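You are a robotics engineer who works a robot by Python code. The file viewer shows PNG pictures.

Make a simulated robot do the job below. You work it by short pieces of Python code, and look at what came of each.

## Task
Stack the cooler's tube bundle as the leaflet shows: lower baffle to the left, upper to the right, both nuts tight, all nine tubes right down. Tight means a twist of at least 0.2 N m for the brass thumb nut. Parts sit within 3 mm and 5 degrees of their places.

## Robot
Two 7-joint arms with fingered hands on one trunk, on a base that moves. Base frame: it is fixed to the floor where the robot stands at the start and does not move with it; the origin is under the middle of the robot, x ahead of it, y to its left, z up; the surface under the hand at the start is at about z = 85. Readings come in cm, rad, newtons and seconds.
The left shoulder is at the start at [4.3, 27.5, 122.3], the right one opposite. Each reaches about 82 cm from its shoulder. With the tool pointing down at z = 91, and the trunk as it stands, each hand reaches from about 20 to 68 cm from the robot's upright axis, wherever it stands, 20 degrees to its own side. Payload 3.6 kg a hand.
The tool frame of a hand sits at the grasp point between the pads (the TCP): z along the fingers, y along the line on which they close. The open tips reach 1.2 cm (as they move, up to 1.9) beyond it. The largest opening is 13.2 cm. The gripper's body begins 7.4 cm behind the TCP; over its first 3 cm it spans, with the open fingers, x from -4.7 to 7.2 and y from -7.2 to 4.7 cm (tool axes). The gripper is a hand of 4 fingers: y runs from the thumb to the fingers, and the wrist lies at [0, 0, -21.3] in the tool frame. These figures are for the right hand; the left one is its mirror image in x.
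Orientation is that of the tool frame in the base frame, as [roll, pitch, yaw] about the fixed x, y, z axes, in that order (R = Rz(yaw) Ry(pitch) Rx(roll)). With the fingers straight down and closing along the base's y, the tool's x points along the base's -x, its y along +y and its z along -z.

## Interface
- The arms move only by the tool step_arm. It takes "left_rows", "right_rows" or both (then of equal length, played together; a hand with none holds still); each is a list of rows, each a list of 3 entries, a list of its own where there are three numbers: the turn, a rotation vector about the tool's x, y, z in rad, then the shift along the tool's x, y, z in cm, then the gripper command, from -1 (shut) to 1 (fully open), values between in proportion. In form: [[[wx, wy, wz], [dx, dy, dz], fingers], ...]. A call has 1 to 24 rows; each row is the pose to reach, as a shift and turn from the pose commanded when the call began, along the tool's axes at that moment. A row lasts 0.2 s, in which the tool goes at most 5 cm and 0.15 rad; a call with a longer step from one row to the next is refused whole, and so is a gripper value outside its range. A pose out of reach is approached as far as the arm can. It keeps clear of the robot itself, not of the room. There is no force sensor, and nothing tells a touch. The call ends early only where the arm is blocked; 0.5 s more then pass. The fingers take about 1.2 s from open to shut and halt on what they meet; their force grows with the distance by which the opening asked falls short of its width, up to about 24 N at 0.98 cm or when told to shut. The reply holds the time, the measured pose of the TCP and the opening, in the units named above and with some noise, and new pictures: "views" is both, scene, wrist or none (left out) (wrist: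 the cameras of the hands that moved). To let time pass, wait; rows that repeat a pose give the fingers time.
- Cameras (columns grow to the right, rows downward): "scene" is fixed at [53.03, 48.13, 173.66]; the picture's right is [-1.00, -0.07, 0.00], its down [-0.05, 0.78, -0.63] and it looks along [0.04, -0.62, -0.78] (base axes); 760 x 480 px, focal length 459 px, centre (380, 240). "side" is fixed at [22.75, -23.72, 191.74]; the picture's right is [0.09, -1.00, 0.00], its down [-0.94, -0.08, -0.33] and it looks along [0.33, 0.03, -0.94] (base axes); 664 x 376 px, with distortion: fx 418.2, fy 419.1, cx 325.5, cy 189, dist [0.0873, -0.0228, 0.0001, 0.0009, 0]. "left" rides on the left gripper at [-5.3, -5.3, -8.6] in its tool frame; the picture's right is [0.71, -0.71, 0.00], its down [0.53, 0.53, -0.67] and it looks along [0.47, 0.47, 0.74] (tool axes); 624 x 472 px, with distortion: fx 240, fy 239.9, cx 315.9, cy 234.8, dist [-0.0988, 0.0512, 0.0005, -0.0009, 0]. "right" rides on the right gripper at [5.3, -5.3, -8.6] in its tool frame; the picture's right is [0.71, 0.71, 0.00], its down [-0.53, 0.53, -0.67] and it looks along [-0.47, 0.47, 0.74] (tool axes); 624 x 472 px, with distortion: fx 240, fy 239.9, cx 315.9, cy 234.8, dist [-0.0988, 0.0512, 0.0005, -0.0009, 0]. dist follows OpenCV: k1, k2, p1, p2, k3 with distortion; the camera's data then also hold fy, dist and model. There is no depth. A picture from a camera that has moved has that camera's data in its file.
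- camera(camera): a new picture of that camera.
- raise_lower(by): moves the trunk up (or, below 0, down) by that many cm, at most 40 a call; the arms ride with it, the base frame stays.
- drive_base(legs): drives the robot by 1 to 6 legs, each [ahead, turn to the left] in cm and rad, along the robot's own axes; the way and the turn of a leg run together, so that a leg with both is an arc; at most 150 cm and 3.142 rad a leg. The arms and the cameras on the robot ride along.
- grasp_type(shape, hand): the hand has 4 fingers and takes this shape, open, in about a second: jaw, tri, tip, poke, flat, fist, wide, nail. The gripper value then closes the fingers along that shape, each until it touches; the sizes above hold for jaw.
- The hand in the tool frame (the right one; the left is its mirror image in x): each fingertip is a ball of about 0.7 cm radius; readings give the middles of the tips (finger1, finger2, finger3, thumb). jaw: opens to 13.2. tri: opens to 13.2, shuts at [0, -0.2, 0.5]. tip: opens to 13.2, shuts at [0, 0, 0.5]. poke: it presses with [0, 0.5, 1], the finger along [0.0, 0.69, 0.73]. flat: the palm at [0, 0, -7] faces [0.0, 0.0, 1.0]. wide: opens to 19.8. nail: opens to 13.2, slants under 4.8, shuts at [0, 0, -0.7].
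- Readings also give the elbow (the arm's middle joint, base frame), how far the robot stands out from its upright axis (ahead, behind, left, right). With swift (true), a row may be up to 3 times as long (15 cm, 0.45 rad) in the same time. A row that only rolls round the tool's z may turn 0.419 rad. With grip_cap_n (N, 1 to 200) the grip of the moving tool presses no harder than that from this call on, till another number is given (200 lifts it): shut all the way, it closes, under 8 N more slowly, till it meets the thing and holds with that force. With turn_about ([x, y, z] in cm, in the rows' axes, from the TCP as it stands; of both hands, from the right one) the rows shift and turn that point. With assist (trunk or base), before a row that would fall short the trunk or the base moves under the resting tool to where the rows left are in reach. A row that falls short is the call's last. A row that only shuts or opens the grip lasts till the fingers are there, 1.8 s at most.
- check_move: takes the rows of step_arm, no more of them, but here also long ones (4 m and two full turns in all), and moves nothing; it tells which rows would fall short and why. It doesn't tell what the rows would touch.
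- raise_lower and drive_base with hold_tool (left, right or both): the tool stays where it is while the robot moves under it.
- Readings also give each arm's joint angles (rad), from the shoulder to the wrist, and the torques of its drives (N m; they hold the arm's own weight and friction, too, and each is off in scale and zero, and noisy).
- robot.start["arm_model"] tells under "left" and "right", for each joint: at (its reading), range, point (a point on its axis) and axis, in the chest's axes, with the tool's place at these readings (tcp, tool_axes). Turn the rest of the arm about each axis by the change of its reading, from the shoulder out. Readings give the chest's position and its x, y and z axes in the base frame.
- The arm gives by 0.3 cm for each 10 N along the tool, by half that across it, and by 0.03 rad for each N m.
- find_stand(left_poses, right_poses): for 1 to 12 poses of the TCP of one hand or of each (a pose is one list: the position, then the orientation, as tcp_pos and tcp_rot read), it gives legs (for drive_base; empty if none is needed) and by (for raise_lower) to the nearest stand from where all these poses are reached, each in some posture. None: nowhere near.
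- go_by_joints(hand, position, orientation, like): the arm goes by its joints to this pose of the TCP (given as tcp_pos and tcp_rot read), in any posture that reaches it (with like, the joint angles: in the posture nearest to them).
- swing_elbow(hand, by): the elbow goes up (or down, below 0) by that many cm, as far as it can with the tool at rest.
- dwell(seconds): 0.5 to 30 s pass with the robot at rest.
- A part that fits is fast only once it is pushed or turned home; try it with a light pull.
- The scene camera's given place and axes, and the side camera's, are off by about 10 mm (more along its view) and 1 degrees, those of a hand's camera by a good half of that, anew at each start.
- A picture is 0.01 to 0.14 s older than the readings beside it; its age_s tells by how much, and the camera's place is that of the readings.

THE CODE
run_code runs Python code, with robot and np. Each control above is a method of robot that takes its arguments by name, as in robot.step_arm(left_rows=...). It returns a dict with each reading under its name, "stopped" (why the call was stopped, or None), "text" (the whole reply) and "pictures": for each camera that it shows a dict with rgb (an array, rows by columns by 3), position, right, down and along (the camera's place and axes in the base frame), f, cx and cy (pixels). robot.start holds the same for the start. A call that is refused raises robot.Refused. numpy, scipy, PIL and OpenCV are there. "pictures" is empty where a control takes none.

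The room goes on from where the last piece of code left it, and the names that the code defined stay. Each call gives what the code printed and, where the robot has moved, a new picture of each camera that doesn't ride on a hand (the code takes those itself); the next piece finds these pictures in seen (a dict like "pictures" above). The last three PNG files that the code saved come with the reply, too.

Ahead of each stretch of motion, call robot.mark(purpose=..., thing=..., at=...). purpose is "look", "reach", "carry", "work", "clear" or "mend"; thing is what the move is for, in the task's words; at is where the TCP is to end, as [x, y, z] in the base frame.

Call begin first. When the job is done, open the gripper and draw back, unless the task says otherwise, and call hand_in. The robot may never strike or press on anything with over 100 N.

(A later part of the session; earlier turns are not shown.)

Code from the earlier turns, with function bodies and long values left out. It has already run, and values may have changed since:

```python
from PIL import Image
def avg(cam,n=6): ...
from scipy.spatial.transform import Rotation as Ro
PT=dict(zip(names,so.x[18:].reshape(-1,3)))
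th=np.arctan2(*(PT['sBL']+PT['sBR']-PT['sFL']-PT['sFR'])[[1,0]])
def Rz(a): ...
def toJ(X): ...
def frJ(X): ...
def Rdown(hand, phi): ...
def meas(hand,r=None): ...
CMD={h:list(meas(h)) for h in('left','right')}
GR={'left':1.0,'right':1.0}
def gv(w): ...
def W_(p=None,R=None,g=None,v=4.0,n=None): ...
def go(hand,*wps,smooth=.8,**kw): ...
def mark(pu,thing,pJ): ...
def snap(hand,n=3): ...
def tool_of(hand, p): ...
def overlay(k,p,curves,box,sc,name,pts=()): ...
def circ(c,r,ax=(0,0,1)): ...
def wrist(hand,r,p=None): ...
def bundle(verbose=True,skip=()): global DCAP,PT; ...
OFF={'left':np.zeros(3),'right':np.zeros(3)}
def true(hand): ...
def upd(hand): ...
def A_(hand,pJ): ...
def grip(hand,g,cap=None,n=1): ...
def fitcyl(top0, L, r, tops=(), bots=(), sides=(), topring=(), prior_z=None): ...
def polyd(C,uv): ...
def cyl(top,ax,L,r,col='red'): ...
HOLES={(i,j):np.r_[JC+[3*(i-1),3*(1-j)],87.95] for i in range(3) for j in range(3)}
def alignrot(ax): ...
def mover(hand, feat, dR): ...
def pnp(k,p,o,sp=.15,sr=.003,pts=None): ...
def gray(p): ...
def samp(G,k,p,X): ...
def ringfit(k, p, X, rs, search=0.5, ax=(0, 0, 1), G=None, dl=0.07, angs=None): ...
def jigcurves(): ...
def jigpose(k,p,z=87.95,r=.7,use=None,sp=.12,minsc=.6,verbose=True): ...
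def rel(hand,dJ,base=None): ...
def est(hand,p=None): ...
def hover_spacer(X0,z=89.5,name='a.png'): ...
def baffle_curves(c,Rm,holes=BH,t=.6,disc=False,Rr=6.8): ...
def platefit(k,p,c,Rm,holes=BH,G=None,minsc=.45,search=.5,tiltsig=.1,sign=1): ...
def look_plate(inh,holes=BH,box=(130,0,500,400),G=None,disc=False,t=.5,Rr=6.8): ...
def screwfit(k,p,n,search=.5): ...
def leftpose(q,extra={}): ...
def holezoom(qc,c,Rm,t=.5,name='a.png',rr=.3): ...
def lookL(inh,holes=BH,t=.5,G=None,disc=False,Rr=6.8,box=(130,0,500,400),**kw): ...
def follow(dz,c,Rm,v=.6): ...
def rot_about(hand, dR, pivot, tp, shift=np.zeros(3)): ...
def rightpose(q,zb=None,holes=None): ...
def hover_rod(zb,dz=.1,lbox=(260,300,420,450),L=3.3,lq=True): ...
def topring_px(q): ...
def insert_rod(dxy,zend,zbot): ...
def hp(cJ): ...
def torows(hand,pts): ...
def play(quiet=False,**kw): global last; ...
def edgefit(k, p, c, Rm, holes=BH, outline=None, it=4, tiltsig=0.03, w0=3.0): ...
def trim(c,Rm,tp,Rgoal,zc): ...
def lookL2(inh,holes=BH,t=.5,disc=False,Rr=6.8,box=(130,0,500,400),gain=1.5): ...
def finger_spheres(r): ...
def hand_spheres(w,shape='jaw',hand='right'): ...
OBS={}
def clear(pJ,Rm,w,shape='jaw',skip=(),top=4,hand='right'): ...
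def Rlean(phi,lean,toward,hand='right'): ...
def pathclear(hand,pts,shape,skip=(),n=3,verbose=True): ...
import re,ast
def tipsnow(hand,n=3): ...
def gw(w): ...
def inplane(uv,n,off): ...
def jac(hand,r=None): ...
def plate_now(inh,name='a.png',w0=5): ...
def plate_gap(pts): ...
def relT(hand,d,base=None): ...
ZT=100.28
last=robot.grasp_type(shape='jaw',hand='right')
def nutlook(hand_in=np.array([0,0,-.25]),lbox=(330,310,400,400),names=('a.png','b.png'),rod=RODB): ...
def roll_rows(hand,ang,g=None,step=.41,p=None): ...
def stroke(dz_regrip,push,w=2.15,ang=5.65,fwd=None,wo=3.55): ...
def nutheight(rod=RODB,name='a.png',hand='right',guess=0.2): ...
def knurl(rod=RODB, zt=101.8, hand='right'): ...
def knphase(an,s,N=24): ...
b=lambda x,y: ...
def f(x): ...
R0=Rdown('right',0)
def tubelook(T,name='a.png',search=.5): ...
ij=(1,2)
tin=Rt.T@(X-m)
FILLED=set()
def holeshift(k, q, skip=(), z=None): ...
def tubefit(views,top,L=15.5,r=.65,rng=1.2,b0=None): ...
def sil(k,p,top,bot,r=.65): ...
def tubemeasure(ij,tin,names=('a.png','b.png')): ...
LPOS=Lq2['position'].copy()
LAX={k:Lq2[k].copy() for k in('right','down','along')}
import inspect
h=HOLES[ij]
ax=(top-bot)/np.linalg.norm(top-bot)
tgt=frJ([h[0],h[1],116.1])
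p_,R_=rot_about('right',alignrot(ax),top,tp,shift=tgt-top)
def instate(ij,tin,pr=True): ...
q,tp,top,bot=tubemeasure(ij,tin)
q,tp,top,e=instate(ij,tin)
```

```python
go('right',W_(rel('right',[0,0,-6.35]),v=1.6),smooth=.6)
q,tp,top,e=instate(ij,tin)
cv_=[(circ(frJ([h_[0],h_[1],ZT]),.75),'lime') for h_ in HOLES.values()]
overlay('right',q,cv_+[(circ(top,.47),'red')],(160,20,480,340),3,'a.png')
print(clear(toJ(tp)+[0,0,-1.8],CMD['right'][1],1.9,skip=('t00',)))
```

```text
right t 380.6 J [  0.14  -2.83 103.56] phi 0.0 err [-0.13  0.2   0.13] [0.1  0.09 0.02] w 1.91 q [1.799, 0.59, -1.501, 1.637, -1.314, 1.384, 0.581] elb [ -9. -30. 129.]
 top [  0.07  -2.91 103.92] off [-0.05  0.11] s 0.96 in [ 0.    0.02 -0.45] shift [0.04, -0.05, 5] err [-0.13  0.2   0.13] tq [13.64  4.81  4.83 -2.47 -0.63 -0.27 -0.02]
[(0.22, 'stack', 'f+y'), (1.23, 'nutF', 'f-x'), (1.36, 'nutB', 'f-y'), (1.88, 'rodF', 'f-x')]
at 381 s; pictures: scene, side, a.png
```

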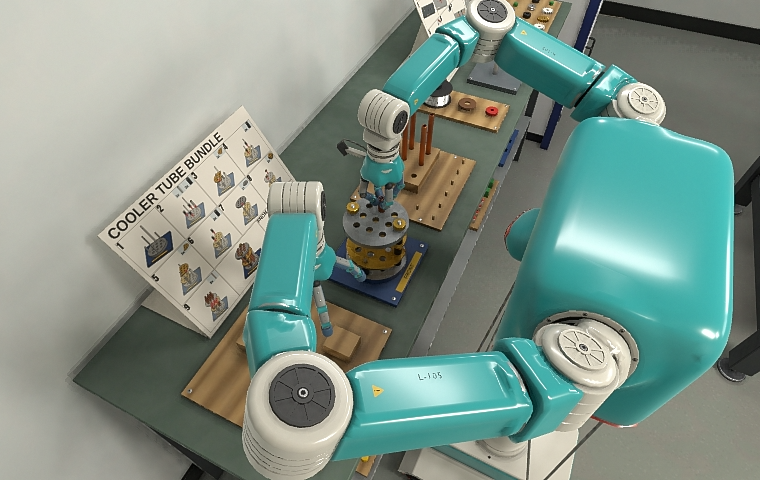

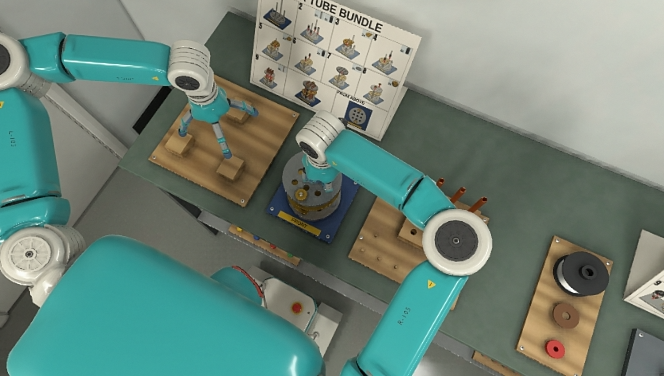

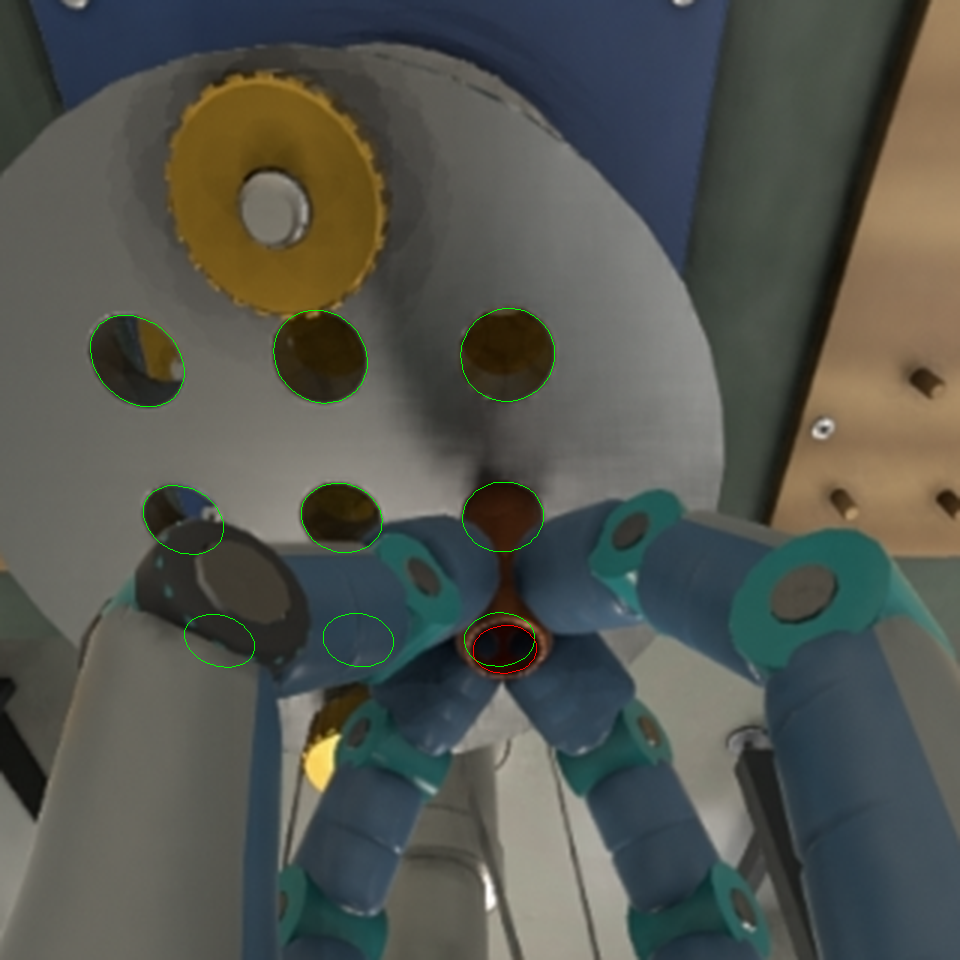

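```python
go('right',W_(rel('right',[.04,-.1,-.25]),v=.5),W_(rel('right',[.04,-.1,-1.1]),v=.4),smooth=.5)
q,tp,top,e=instate(ij,tin)
cv_=[(circ(frJ([h_[0],h_[1],ZT]),.75),'lime') for h_ in HOLES.values()]
overlay('right',q,cv_+[(circ(top,.47),'red')],(240,120,400,280),6,'a.png')
Jv,Jw=jac('right'); print((Jv@Rz(th)).round(3))
```

```text
right t 381.9 J [  0.23  -3.04 102.39] phi 0.0 err [-0.09  0.08  0.06] [0.14 0.13 0.02] w 1.89 q [1.78, 0.588, -1.513, 1.646, -1.333, 1.367, 0.586] elb [ -8. -31. 129.]
 top [  0.13  -3.08 102.78] off [ 0.01 -0.06] s 0.94 in [ 0.01  0.03 -0.45] shift [0.0, -0.02, 3] err [-0.09  0.08  0.06] tq [14.41  5.02  5.1  -2.54 -0.57 -0.07  0.01]
[[ 0.11  0.12  0.39]
 [ 0.27 -0.33  0.16]
 [-0.02  0.28  0.3 ]
 [-0.32  0.03 -0.08]
 [-0.2   0.04 -0.  ]
 [-0.04 -0.21 -0.  ]
 [ 0.    0.    0.  ]]
at 382 s; pictures: scene, side, a.png
```

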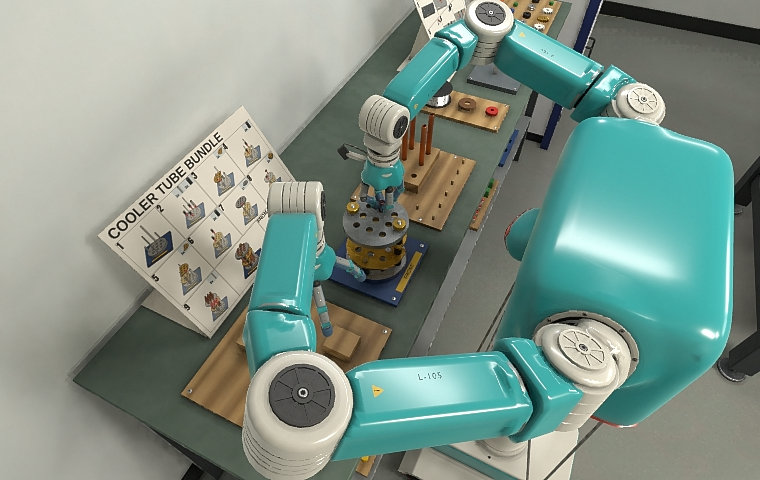

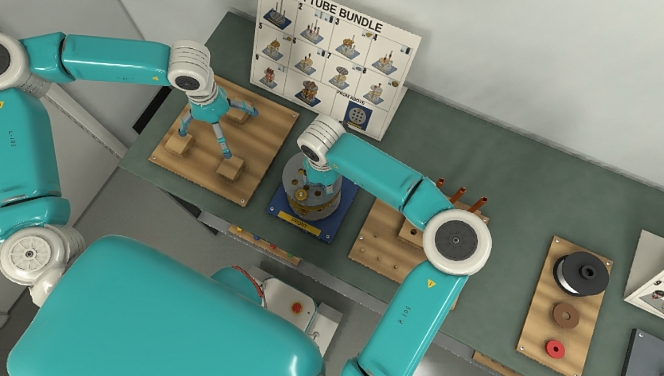

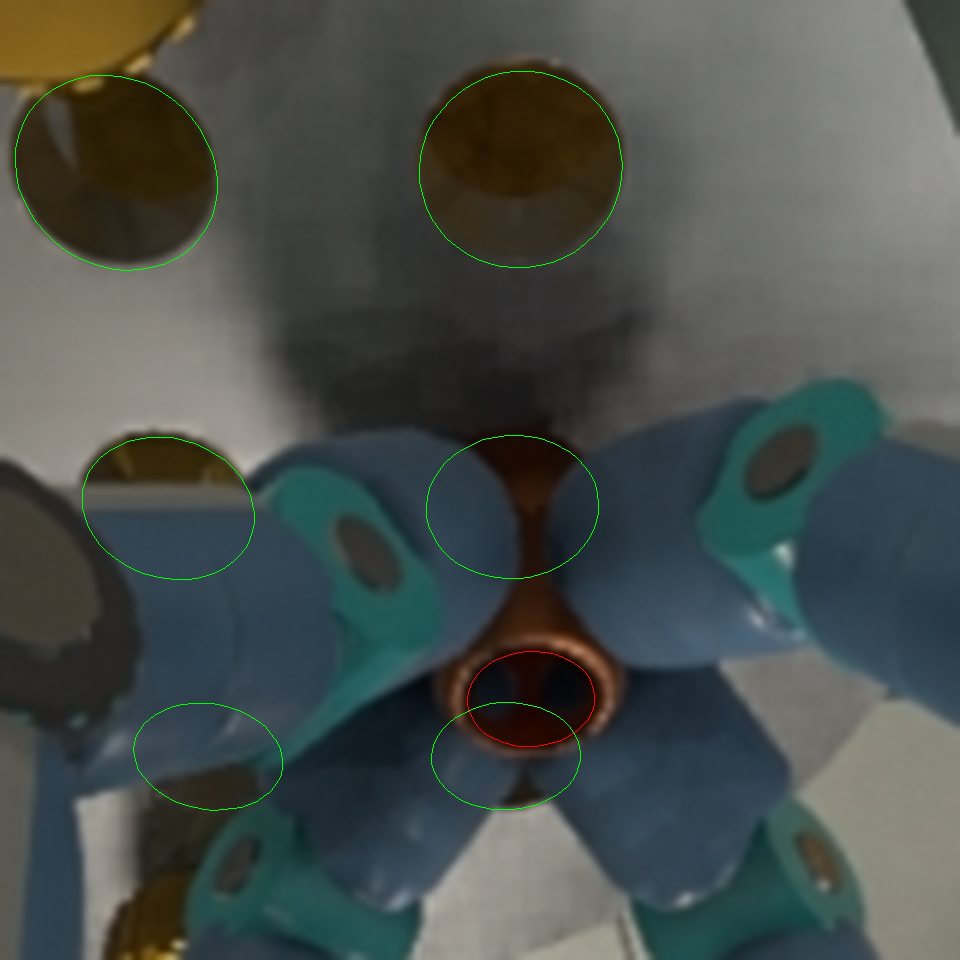

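```python
mark('work','press tube 1 right down',[h[0],h[1],101.6])
go('right',W_(rel('right',[0,.03,-.7]),v=.35),smooth=.4)
q,tp,top,e=instate(ij,tin)
overlay('right',q,cv_+[(circ(top,.47),'red')],(240,120,400,280),6,'a.png')
```

```text
right t 383.0 J [  0.07  -3.02 101.61] phi 0.0 err [-0.24  0.07 -0.02] [0.14 0.13 0.02] w 1.89 q [1.794, 0.588, -1.541, 1.648, -1.323, 1.34, 0.585] elb [ -9. -30. 129.]
 top [  0.08  -3.07 102.03] off [-0.04 -0.05] s 0.95 in [-0.    0.02 -0.45] shift [-0.01, -0.01, 3] err [-0.24  0.07 -0.02] tq [14.15  5.03  4.84 -2.93 -0.62 -0.19  0.  ]
at 383 s; pictures: scene, side, a.png
```

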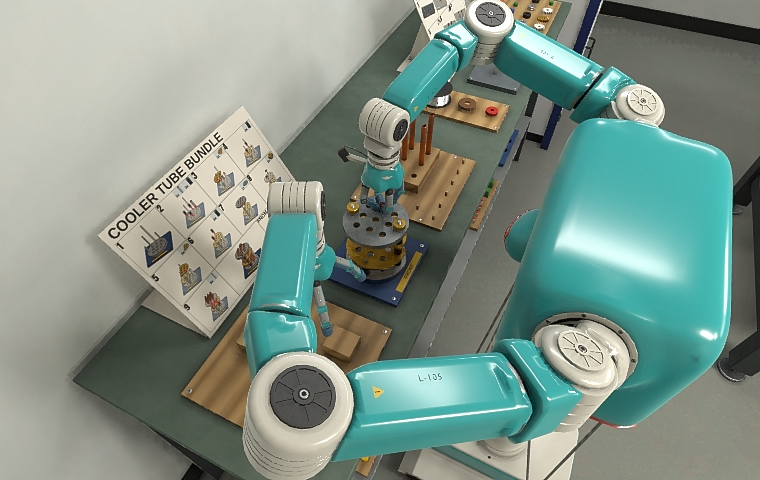

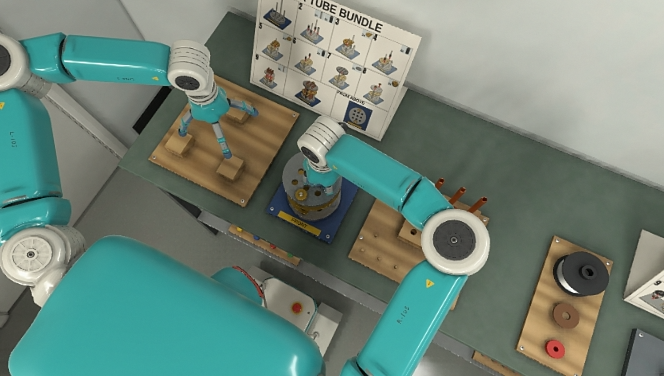

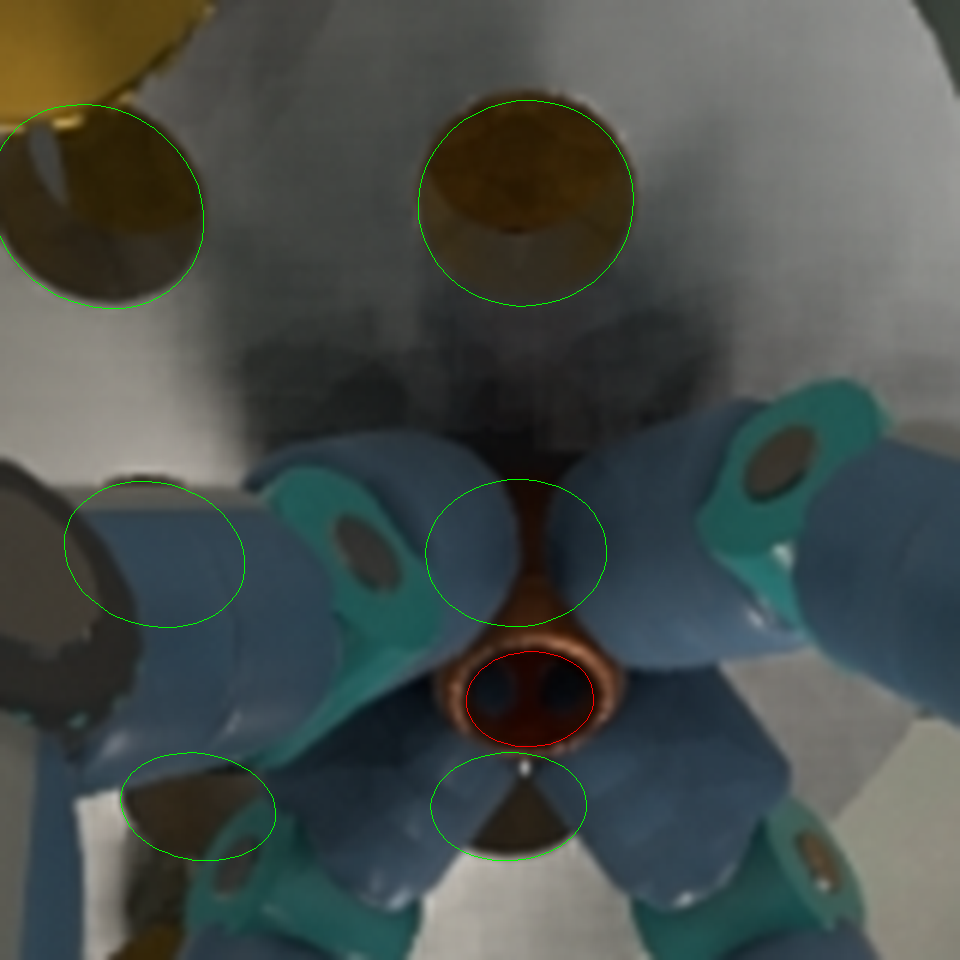

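```python
mark('clear','tube 1',[h[0],h[1],104.2])
go('right',W_(g=gv(2.6),n=2),W_(A_('right',[h[0],h[1]-.3,104.3]),v=1.5),smooth=.4)
FILLED.add(ij)
def leftview():
    Lq=dict(est('left',snap('left',4))[0]); Lq['position']=LPOS.copy(); Lq.update(LAX); return Lq
Lq=leftview(); L2=dict(Lq); L2['rgb']=np.clip(Lq['rgb']*1.3,0,255).astype(np.uint8)
cz=[(circ(frJ([h[0],h[1],z]),.55),c) for z,c in((101.0,'cyan'),(101.5,'lime'),(102,'red'))]
overlay('left',L2,cz,(285,320,345,380),14,'b.png')
q,m,Rt=est('right',snap('right',4)); q,dr=holeshift('right',q); print(dr)
for z in(101.2,101.4,101.6,101.8,102.0):
    X,s_=ringfit('right',q,frJ([h[0],h[1],z]),[(.47,1)],search=.4); print(z,(toJ(X)-h)[:2].round(2),round(s_,2))
overlay('right',q,cv_+cz,(240,100,400,260),6,'a.png')
```

```text
right t 384.5 J [  0.09  -3.3  104.4 ] phi -0.1 err [-0.11  0.02  0.02] [ 0.18  0.09 -0.1 ] w 2.48 q [1.829, 0.613, -1.51, 1.644, -1.283, 1.384, 0.569] elb [ -9. -31. 130.]
[-0.03, -0.03, 4]
101.2 [-0.45 -0.11] 0.81
101.4 [-0.33 -0.12] 0.84
101.6 [-0.2  -0.12] 0.85
101.8 [-0.07 -0.11] 0.86
102.0 [ 0.05 -0.11] 0.86
at 384 s; pictures: scene, side, b.png, a.png
```

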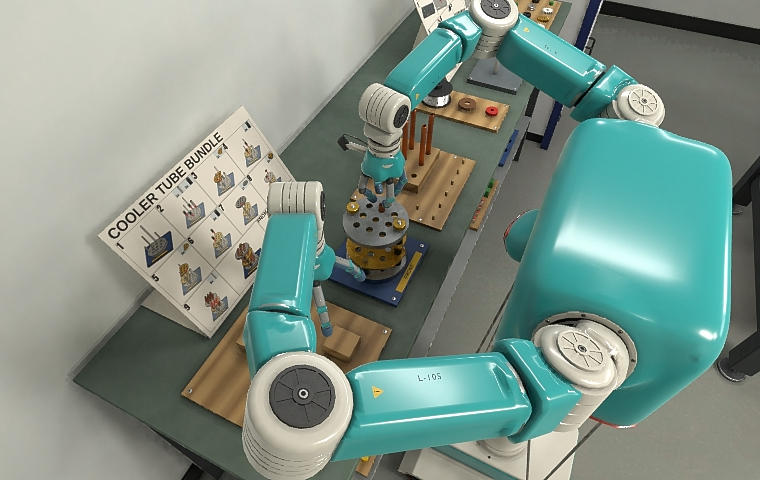

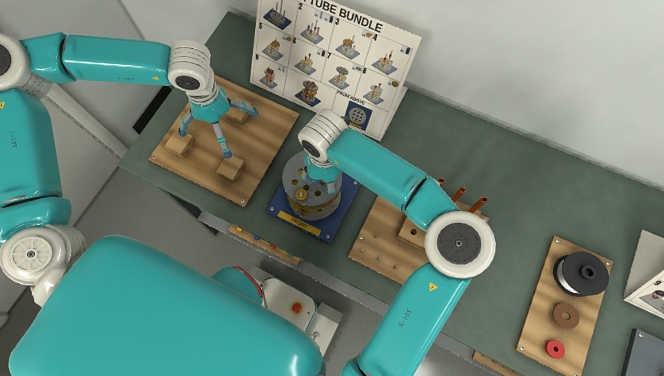

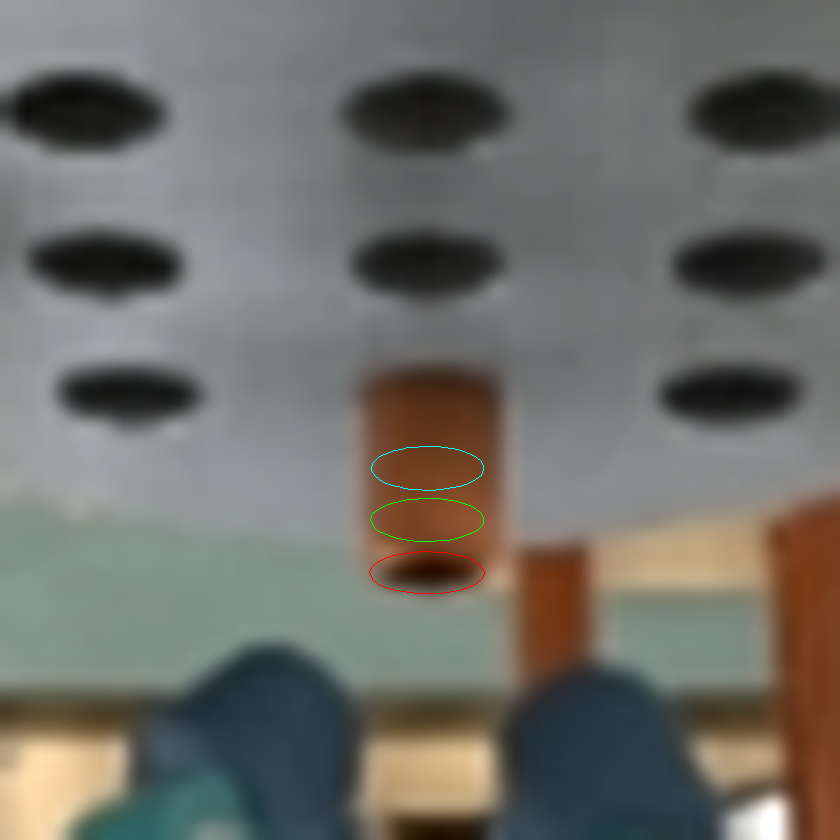

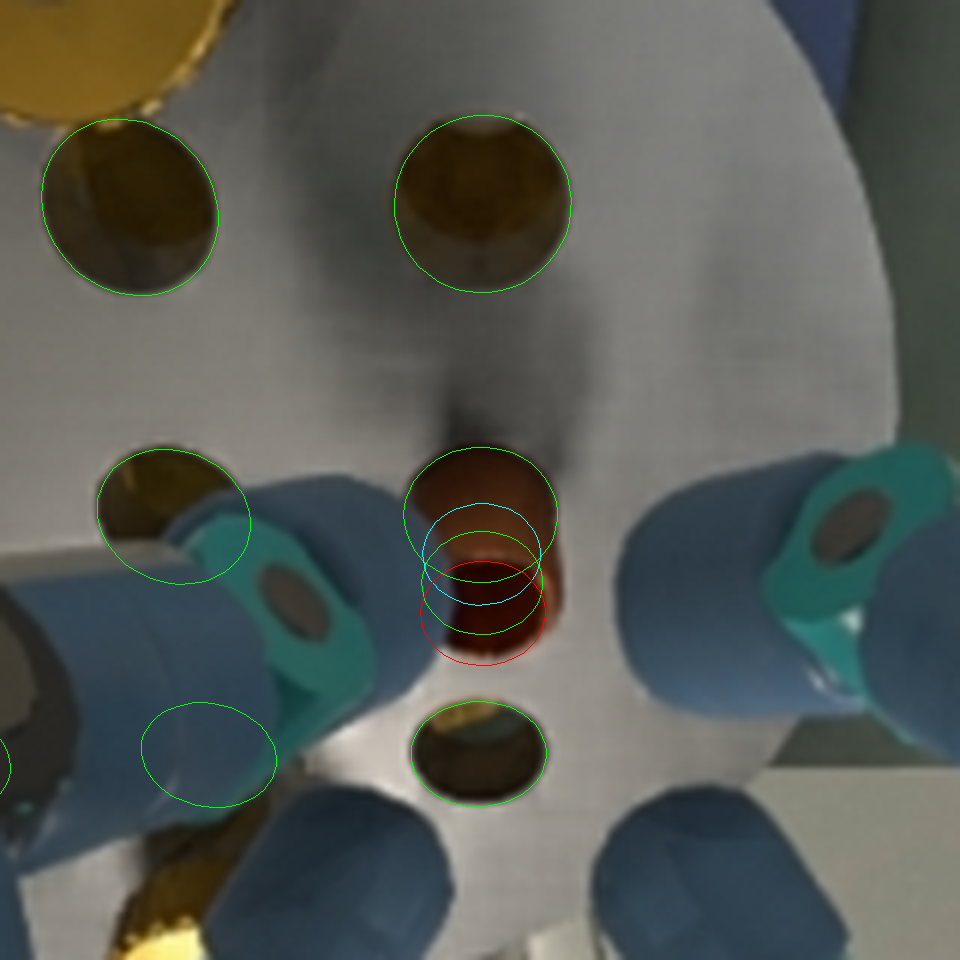

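```python
ps=avg('side',6); pc=avg('scene',6)
Image.fromarray(ps['rgb']).crop((245,0,425,150)).resize((1080,900),Image.LANCZOS).save('a.png')
Image.fromarray(pc['rgb']).crop((320,170,440,320)).resize((840,1050),Image.LANCZOS).save('b.png')
Image.fromarray(np.clip(Lq['rgb']*1.4,0,255).astype(np.uint8)[::-1,::-1]).crop((180,60,440,300)).resize((1040,960),Image.LANCZOS).save('c.png')
import glob
print(sorted(glob.glob('*.png')))
```

```text
['a.png', 'b.png', 'c.png', 'l.png', 'r.png']
at 384 s; pictures: a.png, b.png, c.png
```

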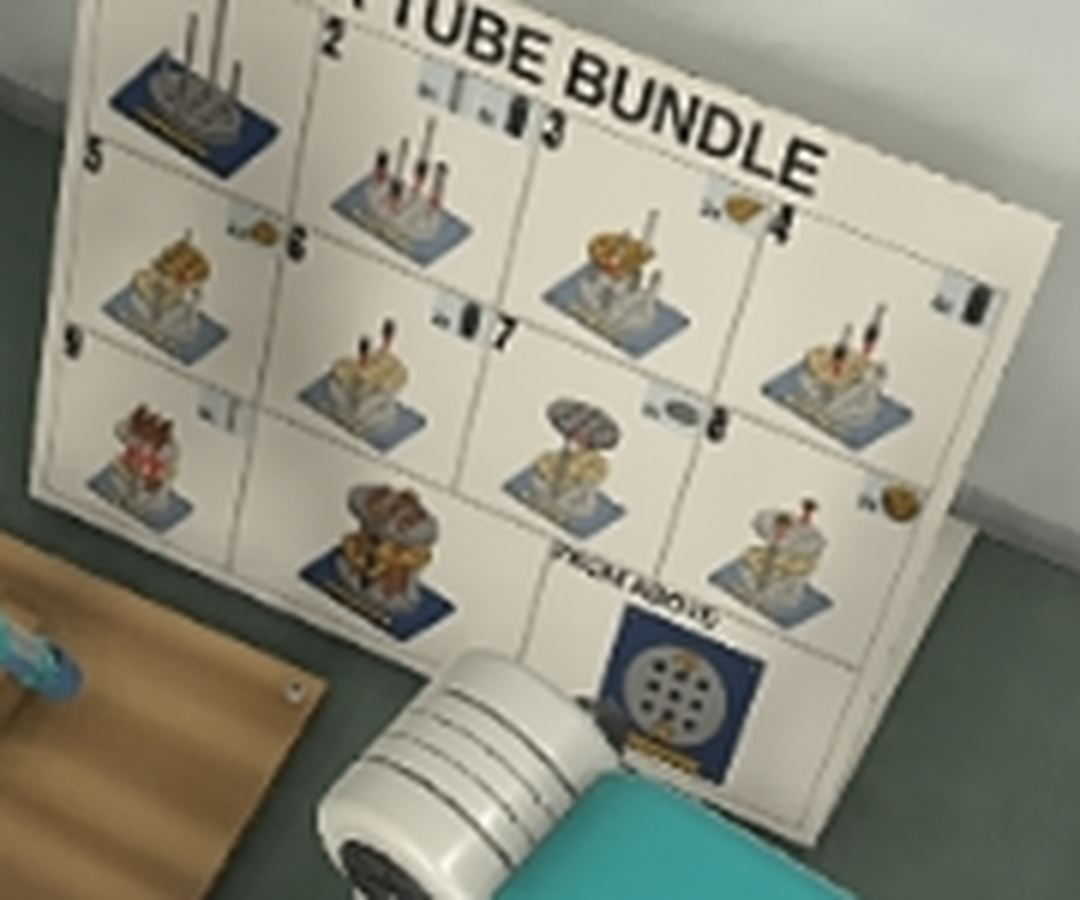

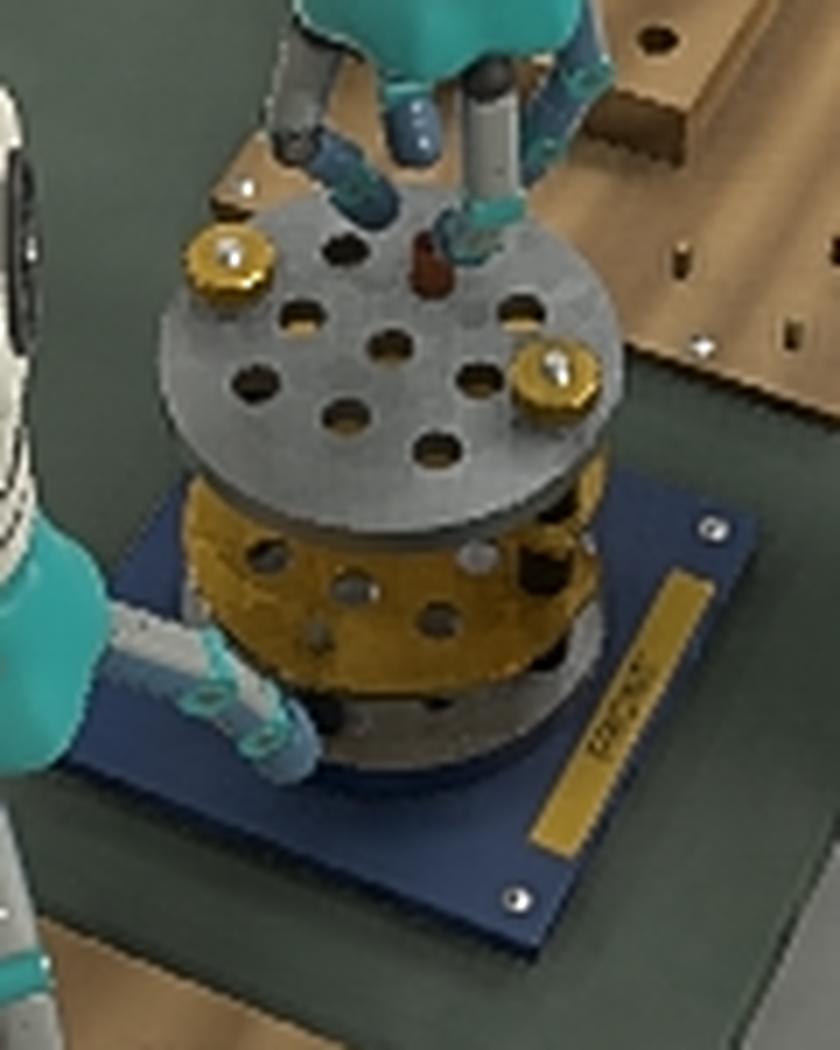

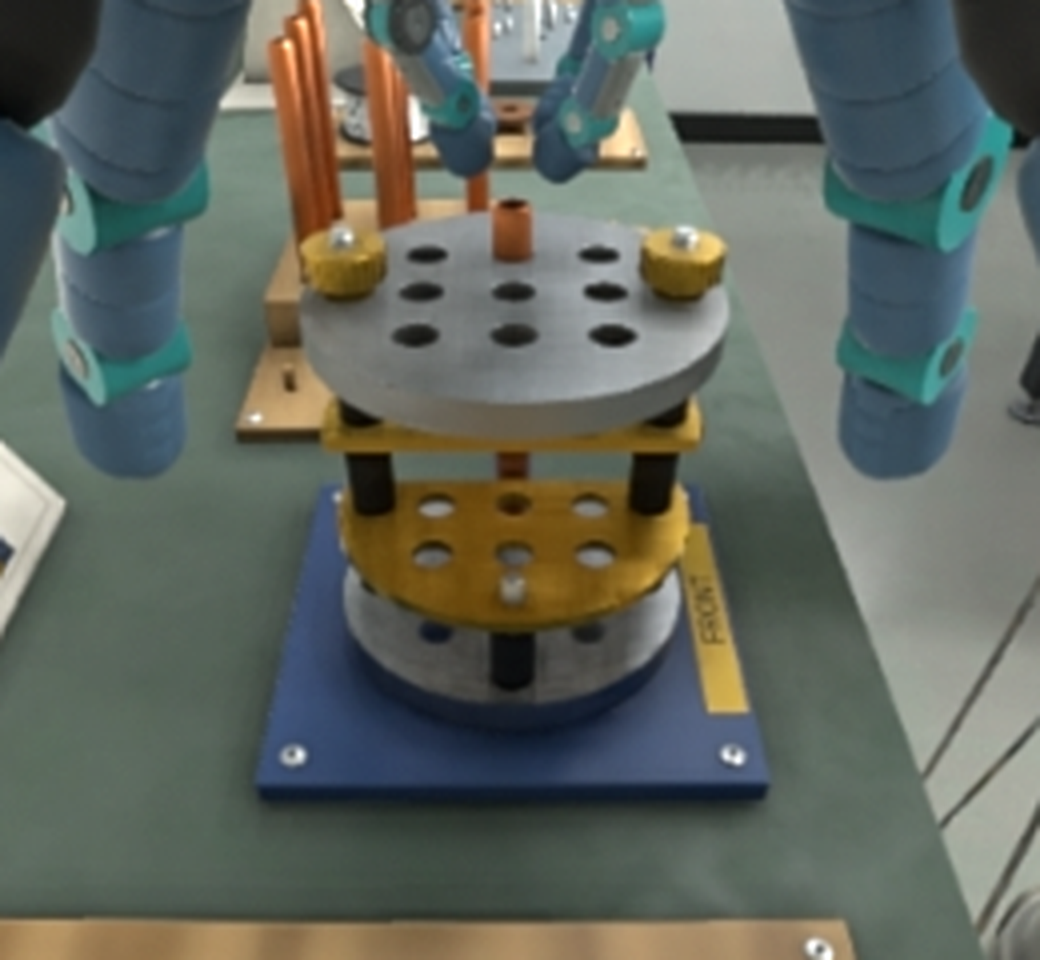

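```python
OBS.pop('t00',None)
print(last['right_fingertips'],last['right_gripper_width'])
for k,h_ in HOLES.items(): OBS['p%d%d'%k]=('cyl',h_[0],h_[1],.7,86,102.0)
for k,h_ in HOLES.items():
    out=[]
    for phi in (0,15,-15,30,-30):
        R_=Rdown('right',phi); zz=None
        for z in np.arange(101.6,104,.05):
            c=min(clear([h_[0],h_[1],z],R_,w,skip=('p%d%d'%k,))[0] for w in(1.9,2.5))
            if c[0]>=.12: zz=z; break
        out.append((phi,round(zz,2),c[1]))
    print(k,out)
for k in HOLES:
    if k not in FILLED: OBS.pop('p%d%d'%k)
```

```text
[[1.83, 0.01, 0.41], [0.02, 1.92, 0.57], [-1.8, 0.06, 0.54], [0.04, -1.78, 0.52]] 2.48
(0, 0) [(0, np.float64(102.9), 'nutF'), (15, np.float64(102.9), 'nutF'), (-15, np.float64(102.65), 'nutF'), (30, np.float64(103.05), 'p01'), (-30, np.float64(103.05), 'p01')]
(0, 1) [(0, np.float64(103.15), 'nutF'), (15, np.float64(103.2), 'nutF'), (-15, np.float64(103.2), 'nutF'), (30, np.float64(103.6), 'rodF'), (-30, np.float64(103.6), 'rodF')]
(0, 2) [(0, np.float64(102.9), 'nutF'), (15, np.float64(102.65), 'nutF'), (-15, np.float64(102.9), 'nutF'), (30, np.float64(103.05), 'p01'), (-30, np.float64(103.05), 'p01')]
(1, 0) [(0, np.float64(102.05), 'p01'), (15, np.float64(102.25), 'p00'), (-15, np.float64(102.25), 'p00'), (30, np.float64(103.05), 'p00'), (-30, np.float64(103.05), 'p00')]
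(1, 1) [(0, np.float64(102.05), 'p00'), (15, np.float64(102.25), 'p01'), (-15, np.float64(102.25), 'p01'), (30, np.float64(103.05), 'p01'), (-30, np.float64(103.05), 'p01')]
(1, 2) [(0, np.float64(102.05), 'p01'), (15, np.float64(102.25), 'p02'), (-15, np.float64(102.25), 'p02'), (30, np.float64(103.05), 'p02'), (-30, np.float64(103.05), 'p02')]
(2, 0) [(0, np.float64(102.9), 'nutB'), (15, np.float64(102.65), 'nutB'), (-15, np.float64(102.9), 'nutB'), (30, np.float64(103.05), 'p10'), (-30, np.float64(103.05), 'p10')]
(2, 1) [(0, np.float64(103.15), 'nutB'), (15, np.float64(103.2), 'nutB'), (-15, np.float64(103.2), 'nutB'), (30, np.float64(103.6), 'rodB'), (-30, np.float64(103.6), 'rodB')]
(2, 2) [(0, np.float64(102.9), 'nutB'), (15, np.float64(102.9), 'nutB'), (-15, np.float64(102.65), 'nutB'), (30, np.float64(103.05), 'p12'), (-30, np.float64(103.05), 'p12')]
at 384 s; pictures: none, as the robot has not moved
```

```python
def pick(nm_,no,depth=.05,via=None):
    global tin
    T=np.array(PT[nm_],float); T=np.r_[T[:2],101.75]; here=toJ(CMD['right'][0]+OFF['right'])
    mark('reach','tube %d'%no,T-[0,0,depth])
    wps=[]
    if here[2]<104: wps.append(W_(A_('right',[here[0],here[1],104.4]),R0,v=1.6))
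    wps+=[W_(A_('right',[T[0],T[1]+2,104.8]),R0,gv(2.7),v=4.2),W_(A_('right',[T[0],T[1],103.6]),R0,v=2)]
    go('right',*wps,smooth=.9)
    q,m,Rt,X=tubelook(T,name=None)
    assert np.linalg.norm(toJ(X)[:2]-T[:2])<.35
    go('right',W_(rel('right',toJ(X)+[0,0,-depth]-toJ(m)),v=.9),W_(g=gv(1.5),n=2),W_(g=gv(.75),n=2),smooth=.4)
    q,m,Rt,X=tubelook(T,name='c.png'); tin=Rt.T@(X-m); OBS.pop(nm_,None)
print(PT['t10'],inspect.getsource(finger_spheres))
pick('t10',2)
```

```text
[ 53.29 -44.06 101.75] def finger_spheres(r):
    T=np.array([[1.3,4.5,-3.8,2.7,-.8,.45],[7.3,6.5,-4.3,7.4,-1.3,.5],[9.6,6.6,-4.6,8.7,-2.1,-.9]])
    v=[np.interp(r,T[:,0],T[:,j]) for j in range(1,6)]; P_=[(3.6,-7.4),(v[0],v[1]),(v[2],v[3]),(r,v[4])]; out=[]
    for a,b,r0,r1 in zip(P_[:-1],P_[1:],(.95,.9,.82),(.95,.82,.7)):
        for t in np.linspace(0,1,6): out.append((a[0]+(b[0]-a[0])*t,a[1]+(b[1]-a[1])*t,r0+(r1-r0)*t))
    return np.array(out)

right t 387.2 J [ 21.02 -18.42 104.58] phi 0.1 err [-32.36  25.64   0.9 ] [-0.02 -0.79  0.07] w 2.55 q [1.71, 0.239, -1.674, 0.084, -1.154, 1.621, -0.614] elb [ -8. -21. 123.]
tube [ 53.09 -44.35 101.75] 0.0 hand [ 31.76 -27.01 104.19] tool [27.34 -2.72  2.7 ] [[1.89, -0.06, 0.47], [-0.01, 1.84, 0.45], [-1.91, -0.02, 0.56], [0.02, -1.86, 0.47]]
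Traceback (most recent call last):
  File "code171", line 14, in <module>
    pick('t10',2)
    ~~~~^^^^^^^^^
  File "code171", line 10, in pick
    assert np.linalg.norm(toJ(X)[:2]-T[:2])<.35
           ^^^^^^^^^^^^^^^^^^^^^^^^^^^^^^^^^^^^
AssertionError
at 387 s; pictures: scene, side
```

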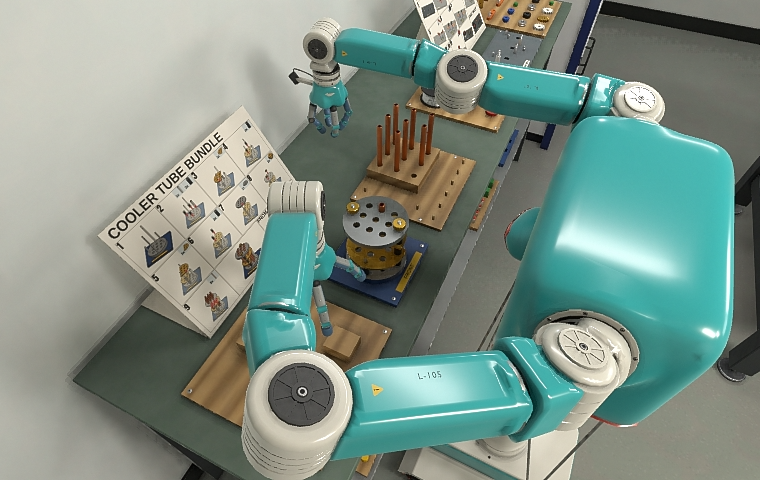

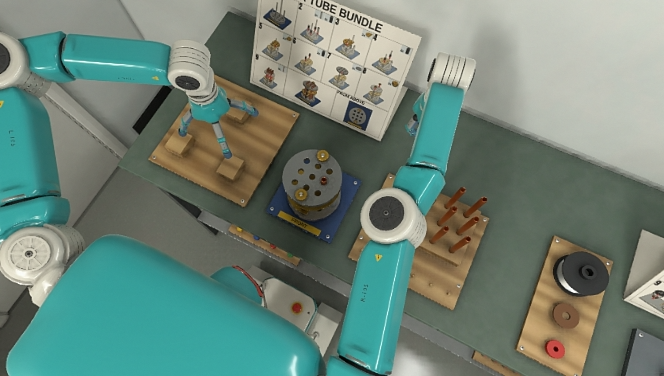

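```python
print(last['text'][:2500])
t=robot.check_move(right_rows=[[[0,0,0],[0,0,0],GR['right']]])['text']; print(t)
ps2=avg('side',6); pc2=avg('scene',6)
a=np.abs(ps2['rgb'].astype(int)-ps['rgb']).max(2); b=np.abs(pc2['rgb'].astype(int)-pc['rgb']).max(2)
Image.fromarray(np.clip(a*4,0,255).astype(np.uint8)).resize((1328,752)).save('a.png'); Image.fromarray(np.clip(b*4,0,255).astype(np.uint8)).resize((1140,720)).save('b.png')
q=snap('right',2); Image.fromarray(q['rgb']).save('c.png')
```

```text
time: 387.2
left_tcp_pos: [65.93, 5.64, 106.05]
left_tcp_rot: [-3.141, 0.001, -1.168]
left_gripper_width: 15.01
left_shape: wide
left_fingertips: [[-8.11, 0.0, 0.03], [-0.01, 8.21, -0.04], [8.15, -0.04, -0.06], [0.0, -8.23, -0.03]]
left_joint angles: [1.679, 1.134, -1.445, 1.909, -1.312, 1.466, 1.89]
left_joint torques: [12.96, 2.6, 7.99, -1.35, 0.01, -0.05, 0.0]
left_elbow: [60.71, 34.06, 129.53]
right_tcp_pos: [69.32, -41.29, 104.58]
right_tcp_rot: [-3.132, -0.01, -1.168]
right_gripper_width: 2.55
right_shape: jaw
right_fingertips: [[1.89, -0.06, 0.47], [-0.01, 1.84, 0.45], [-1.91, -0.02, 0.56], [0.02, -1.86, 0.47]]
right_joint angles: [1.71, 0.239, -1.674, 0.084, -1.154, 1.621, -0.614]
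right_joint torques: [17.89, 5.78, 0.52, -2.16, 0.01, -0.04, 0.03]
right_elbow: [41.65, -32.67, 123.11]
right hand out of reach, approached as far as the arm can: row 8 (row 8: the arm is stretched; short by 3.4 cm and 0.0 rad)
right joints allow a turn about the tool's z of: [3.491, -2.443]
trunk travel left (down, up): [-46.4, 21.2]
robot x, y, heading: [17.07, 0.66, -0.388]
stands out: [74.7, 25.7, 54.0, 34.8]
chest position: [17.74, 0.74, 118.86]
chest axes: [[0.9251, -0.3792, -0.0176], [0.3793, 0.9253, 0.0002], [0.0162, -0.0069, 0.9998]]
every row is in reach
right fingertips at the last pose, as now bent (base frame): [[70.0, -43.2, 104.1], [67.5, -42.1, 104.1], [68.5, -39.7, 104.1], [71.0, -40.7, 104.1]]
at 387 s; pictures: scene, side, a.png, b.png, c.png
```

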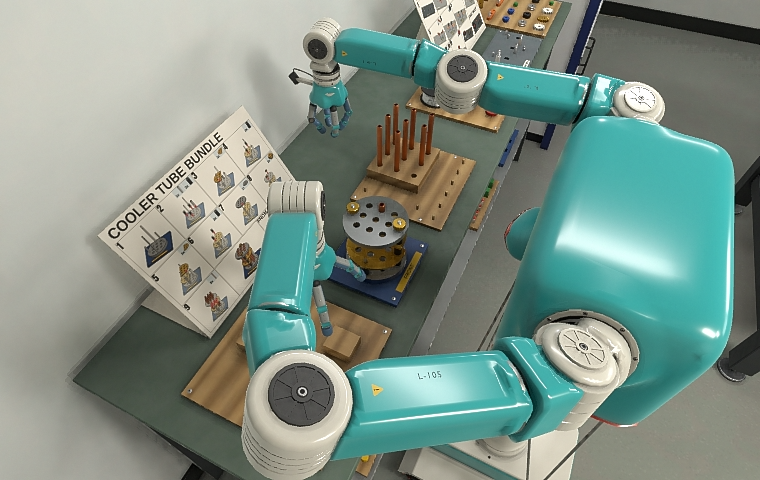

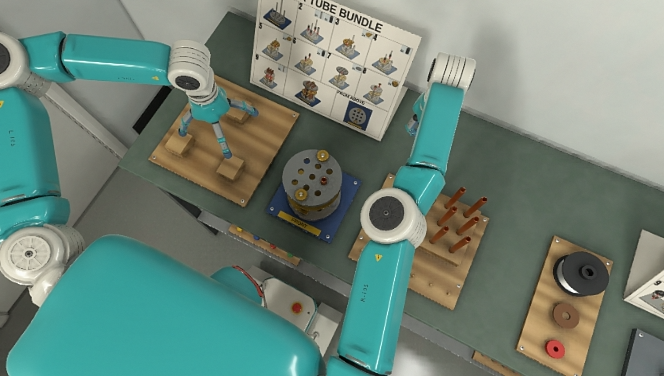

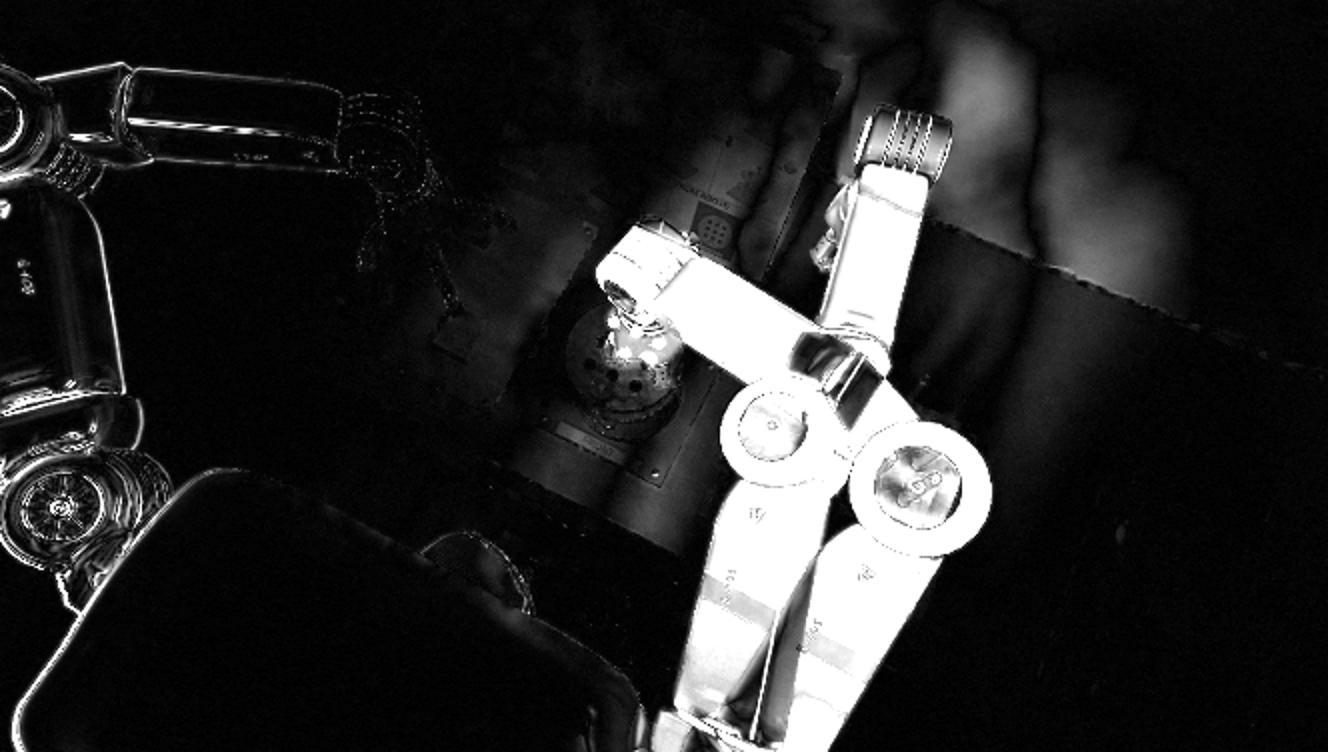

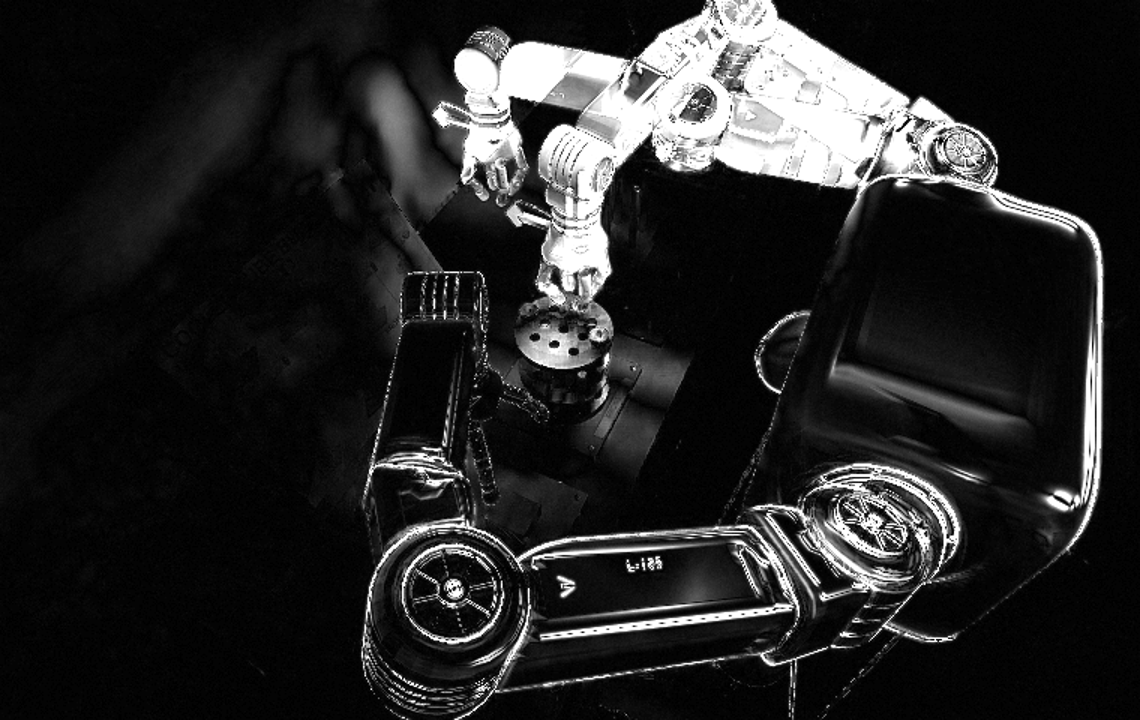

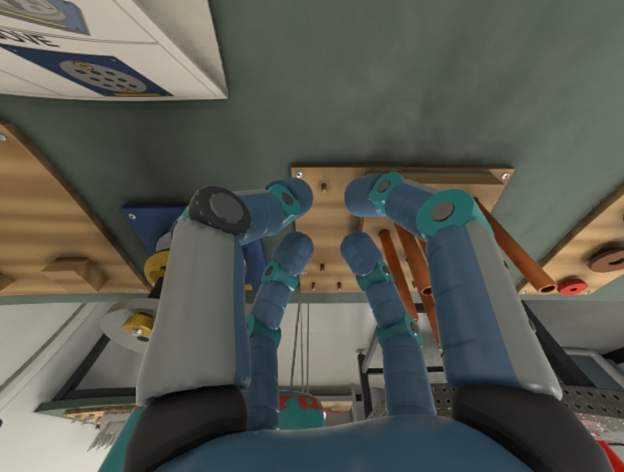

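```python
def ftip(hand,d):
    out=[]
    for i in range(4):
        t=robot.check_move(**{hand+'_rows':[[[0,0,0],list(map(float,d)),GR[hand]]]})['text']
        out.append(np.array(ast.literal_eval(re.search(r'\(base frame\): (\[\[.*?\]\])',t).group(1))).mean(0))
    return np.mean(out,0)
p0=ftip('right',[0,0,0]); cols=[(ftip('right',np.eye(3)[i]*150)-p0)/150 for i in range(3)]
Rc=np.array(cols).T; print(p0,Rc.round(4),np.degrees(Ro.from_matrix(Rc@R0.T).as_rotvec()@Rz(th)))
print(np.mean(last['right_fingertips'],0))
```

```text
[ 69.25 -41.43 104.1 ] [[ 0.39 -0.92  0.01]
 [-0.92 -0.39 -0.  ]
 [ 0.01 -0.01 -1.  ]] [ 0.07 -0.63 -0.01]
[-0.   -0.03  0.49]
at 387 s; pictures: scene, side
```

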